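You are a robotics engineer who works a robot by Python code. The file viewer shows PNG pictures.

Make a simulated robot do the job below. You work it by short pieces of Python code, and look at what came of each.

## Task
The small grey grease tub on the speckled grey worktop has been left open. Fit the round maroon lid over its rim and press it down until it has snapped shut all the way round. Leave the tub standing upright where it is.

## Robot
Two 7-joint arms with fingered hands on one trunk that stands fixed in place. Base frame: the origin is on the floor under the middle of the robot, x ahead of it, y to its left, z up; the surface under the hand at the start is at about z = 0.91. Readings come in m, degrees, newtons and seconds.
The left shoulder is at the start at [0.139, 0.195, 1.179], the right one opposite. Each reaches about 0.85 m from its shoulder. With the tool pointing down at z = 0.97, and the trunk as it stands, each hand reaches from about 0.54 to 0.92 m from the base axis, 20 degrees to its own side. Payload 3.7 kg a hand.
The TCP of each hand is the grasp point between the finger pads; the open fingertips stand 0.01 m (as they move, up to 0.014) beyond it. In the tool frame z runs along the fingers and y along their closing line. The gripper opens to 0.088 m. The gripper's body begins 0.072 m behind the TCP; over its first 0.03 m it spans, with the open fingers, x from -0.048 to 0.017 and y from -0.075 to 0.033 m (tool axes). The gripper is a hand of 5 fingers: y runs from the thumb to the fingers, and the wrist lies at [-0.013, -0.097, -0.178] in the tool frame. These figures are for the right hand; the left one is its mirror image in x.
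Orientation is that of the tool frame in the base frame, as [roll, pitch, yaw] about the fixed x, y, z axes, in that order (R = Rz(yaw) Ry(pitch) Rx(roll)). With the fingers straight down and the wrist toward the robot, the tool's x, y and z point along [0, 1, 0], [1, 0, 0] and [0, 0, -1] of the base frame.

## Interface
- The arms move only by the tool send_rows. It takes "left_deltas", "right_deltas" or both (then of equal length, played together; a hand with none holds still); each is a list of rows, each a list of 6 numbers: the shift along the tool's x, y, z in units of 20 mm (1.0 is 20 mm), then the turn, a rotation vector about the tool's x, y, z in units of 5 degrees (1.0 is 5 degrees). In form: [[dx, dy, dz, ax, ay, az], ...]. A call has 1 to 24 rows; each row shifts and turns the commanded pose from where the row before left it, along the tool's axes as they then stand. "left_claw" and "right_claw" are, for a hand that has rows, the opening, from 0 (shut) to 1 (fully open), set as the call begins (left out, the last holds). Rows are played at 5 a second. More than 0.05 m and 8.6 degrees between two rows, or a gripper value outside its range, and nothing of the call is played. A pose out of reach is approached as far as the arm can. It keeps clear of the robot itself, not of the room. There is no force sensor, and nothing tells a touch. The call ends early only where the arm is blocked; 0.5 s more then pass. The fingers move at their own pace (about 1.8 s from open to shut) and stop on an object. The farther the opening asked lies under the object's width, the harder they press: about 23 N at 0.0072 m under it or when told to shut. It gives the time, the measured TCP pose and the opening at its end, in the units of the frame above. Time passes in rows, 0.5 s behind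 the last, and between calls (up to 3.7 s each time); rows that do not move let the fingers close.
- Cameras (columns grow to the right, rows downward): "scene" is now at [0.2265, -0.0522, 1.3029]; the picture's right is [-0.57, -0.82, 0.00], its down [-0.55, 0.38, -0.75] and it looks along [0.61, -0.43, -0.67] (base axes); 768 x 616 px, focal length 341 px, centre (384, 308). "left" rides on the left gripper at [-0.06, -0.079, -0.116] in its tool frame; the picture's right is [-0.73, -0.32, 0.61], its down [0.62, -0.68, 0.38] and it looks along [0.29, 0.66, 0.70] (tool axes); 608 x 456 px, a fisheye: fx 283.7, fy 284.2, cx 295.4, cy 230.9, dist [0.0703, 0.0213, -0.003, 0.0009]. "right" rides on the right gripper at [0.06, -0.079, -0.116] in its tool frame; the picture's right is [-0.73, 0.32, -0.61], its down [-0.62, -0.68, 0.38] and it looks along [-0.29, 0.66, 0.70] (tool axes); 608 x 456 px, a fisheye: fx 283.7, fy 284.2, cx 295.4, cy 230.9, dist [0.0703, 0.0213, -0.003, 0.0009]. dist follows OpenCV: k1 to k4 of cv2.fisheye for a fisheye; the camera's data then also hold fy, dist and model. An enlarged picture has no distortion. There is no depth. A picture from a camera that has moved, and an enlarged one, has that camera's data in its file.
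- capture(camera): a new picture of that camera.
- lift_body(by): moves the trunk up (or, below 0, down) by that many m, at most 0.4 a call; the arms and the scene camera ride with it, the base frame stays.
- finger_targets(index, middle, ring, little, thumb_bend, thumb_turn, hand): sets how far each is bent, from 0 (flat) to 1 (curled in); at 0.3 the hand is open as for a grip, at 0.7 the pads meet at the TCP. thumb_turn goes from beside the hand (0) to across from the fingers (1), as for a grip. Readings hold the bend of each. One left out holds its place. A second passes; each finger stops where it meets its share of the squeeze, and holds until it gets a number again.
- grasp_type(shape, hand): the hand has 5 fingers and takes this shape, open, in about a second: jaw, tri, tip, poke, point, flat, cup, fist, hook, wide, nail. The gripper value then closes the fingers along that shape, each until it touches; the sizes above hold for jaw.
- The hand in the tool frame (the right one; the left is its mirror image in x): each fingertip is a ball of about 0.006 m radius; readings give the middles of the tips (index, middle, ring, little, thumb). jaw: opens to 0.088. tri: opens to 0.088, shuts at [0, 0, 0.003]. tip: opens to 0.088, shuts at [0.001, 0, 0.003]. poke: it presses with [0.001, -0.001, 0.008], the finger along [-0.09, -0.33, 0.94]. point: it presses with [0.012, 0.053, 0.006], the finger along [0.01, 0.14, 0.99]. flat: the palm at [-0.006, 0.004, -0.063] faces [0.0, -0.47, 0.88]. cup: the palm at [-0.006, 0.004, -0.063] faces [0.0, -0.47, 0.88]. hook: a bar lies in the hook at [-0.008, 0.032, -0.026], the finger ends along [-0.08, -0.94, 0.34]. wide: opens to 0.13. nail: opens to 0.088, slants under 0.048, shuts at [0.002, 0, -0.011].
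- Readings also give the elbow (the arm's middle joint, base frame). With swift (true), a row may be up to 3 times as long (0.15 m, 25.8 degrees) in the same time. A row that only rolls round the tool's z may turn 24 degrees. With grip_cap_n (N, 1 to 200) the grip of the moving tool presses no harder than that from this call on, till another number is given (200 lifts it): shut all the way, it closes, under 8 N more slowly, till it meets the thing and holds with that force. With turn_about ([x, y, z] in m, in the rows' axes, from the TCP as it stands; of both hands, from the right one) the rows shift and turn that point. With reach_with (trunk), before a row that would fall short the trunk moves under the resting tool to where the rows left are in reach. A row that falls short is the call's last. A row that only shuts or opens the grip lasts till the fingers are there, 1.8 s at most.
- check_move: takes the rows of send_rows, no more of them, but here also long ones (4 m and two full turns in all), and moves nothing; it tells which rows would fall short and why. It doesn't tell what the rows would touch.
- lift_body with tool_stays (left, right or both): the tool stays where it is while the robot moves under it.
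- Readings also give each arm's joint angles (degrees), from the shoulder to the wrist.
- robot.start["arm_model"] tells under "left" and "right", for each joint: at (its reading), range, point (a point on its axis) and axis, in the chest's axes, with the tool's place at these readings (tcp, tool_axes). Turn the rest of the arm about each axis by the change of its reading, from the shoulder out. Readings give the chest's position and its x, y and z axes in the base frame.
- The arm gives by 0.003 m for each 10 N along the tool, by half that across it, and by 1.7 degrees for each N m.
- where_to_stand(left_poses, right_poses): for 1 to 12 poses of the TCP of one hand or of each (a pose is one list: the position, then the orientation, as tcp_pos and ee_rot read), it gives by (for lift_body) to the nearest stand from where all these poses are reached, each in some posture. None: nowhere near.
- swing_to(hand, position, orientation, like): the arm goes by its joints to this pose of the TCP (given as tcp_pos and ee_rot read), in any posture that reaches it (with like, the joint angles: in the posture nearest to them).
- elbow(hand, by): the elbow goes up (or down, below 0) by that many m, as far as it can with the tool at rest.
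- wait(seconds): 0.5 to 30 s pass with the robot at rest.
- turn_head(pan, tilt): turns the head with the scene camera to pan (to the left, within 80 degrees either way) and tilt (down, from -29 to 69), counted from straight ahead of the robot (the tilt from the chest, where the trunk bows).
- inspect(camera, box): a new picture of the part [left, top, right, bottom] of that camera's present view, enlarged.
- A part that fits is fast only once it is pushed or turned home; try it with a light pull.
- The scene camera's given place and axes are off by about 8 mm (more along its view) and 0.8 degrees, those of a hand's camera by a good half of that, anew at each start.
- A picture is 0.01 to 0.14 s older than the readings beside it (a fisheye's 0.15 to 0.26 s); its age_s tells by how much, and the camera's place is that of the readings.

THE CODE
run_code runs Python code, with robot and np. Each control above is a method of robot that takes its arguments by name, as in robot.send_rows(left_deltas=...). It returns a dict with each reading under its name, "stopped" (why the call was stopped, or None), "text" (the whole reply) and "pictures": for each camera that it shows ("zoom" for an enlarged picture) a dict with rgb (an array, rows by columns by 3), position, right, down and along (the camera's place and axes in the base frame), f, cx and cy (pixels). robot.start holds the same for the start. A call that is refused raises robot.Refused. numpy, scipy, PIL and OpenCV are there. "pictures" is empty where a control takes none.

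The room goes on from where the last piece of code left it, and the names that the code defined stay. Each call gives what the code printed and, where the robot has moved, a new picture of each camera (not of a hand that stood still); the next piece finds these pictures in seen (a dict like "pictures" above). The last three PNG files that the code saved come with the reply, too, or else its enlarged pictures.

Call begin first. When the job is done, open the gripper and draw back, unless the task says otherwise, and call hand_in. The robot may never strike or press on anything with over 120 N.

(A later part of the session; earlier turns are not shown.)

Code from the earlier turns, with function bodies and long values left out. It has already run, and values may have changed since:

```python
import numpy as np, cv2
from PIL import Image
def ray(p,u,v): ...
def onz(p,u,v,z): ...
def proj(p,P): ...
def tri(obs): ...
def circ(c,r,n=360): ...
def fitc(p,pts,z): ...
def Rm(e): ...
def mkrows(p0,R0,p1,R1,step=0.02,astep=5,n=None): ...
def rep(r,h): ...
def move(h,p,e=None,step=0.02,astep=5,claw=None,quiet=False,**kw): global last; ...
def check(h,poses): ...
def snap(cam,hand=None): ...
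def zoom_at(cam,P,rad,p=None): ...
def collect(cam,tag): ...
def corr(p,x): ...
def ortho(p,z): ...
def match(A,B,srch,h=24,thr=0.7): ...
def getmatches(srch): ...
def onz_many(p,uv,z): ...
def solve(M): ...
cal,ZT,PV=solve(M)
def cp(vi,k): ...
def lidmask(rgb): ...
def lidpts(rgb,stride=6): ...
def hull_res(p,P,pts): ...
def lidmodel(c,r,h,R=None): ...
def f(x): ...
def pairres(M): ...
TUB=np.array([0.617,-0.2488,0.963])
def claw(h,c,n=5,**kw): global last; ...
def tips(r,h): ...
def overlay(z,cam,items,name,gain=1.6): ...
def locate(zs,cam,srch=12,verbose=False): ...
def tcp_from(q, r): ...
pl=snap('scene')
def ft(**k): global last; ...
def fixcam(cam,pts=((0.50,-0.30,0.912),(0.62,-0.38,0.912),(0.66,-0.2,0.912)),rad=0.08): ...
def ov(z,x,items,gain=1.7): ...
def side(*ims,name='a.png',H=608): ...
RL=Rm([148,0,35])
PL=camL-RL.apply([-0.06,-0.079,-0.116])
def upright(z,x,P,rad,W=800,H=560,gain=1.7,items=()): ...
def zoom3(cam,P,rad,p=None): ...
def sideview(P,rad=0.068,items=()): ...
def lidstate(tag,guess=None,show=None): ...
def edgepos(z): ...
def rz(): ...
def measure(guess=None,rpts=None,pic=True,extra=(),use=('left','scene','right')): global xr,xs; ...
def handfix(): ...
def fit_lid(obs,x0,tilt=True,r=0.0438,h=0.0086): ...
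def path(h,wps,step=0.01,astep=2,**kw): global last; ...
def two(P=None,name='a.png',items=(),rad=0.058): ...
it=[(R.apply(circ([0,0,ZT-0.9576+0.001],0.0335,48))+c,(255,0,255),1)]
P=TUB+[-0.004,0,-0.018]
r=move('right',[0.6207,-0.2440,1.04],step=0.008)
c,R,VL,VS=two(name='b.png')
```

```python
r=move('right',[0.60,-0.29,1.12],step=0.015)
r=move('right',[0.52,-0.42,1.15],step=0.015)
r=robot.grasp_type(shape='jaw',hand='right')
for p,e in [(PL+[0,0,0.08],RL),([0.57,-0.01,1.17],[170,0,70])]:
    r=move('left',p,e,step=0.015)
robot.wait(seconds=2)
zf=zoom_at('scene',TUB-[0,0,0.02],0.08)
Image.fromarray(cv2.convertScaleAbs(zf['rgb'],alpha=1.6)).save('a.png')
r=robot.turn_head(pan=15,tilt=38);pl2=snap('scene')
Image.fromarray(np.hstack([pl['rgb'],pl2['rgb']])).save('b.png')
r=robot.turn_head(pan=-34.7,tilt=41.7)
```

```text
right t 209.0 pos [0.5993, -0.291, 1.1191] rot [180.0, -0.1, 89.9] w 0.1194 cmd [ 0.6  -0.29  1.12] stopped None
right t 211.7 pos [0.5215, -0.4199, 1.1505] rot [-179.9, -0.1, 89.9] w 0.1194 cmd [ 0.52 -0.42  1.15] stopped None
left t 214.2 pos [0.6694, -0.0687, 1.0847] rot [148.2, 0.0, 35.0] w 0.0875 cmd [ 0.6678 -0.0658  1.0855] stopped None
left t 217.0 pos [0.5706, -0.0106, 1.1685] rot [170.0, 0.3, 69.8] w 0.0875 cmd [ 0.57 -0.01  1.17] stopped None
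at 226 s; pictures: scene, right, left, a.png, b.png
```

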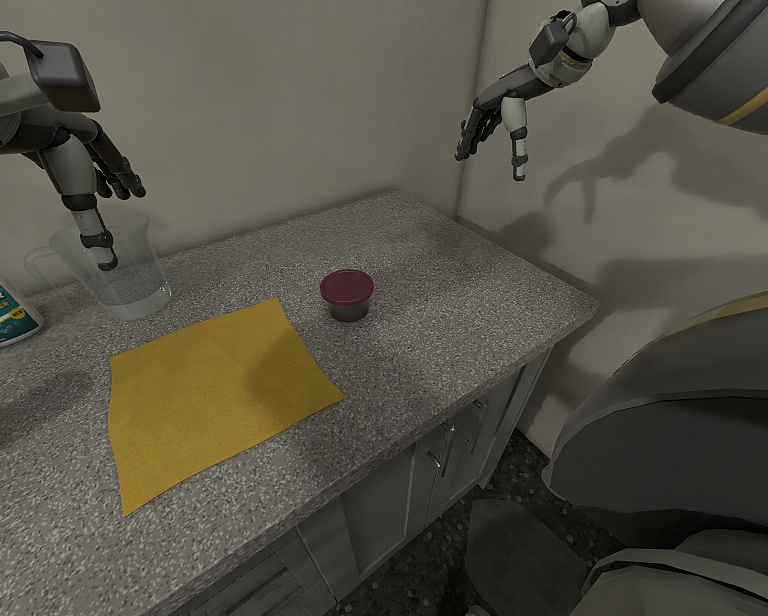

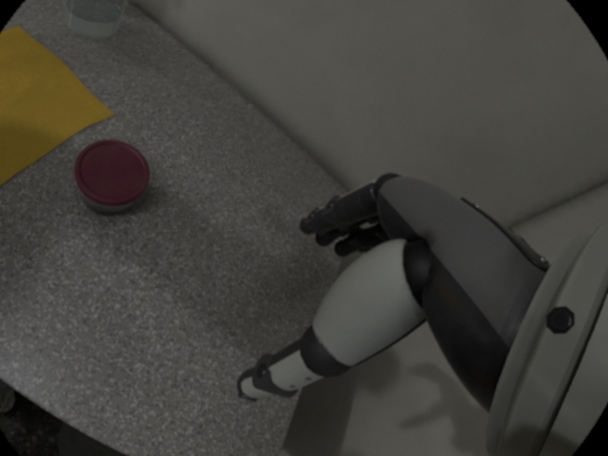

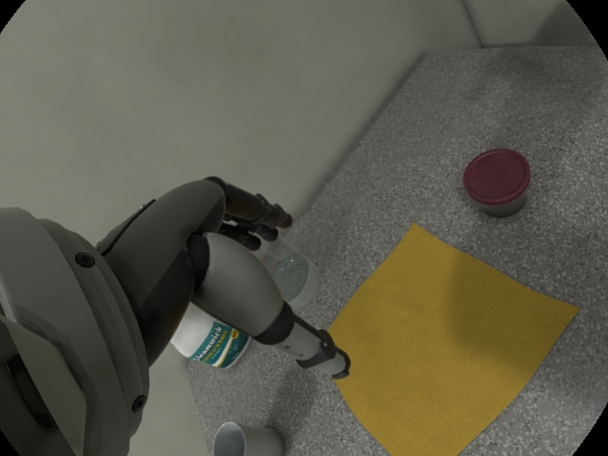

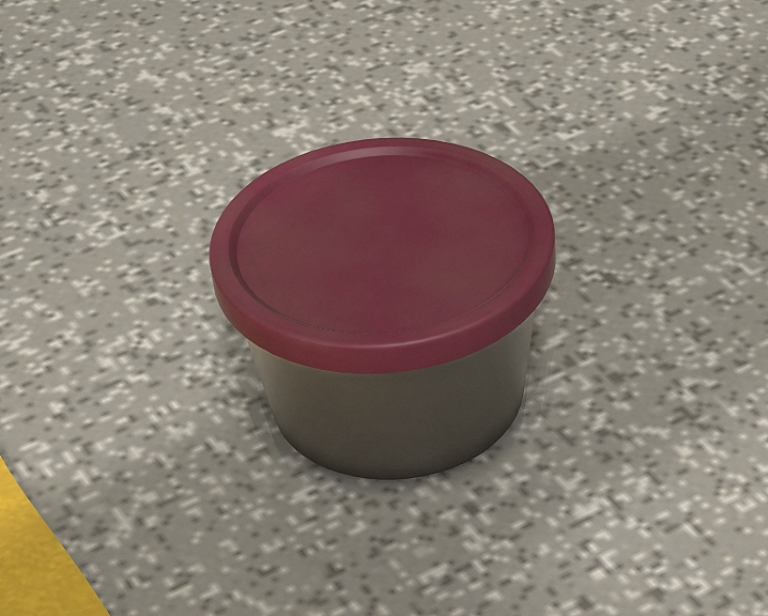

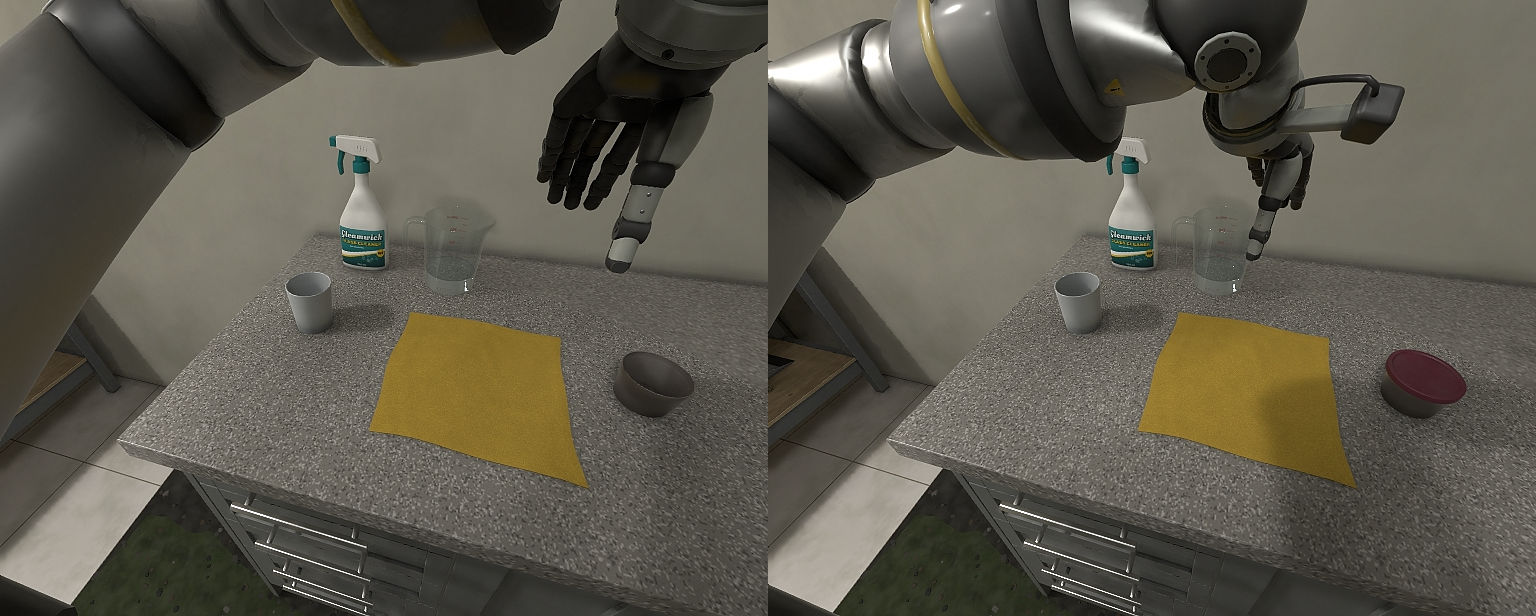

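Request:
hand_in()

```text
Handed in.
```

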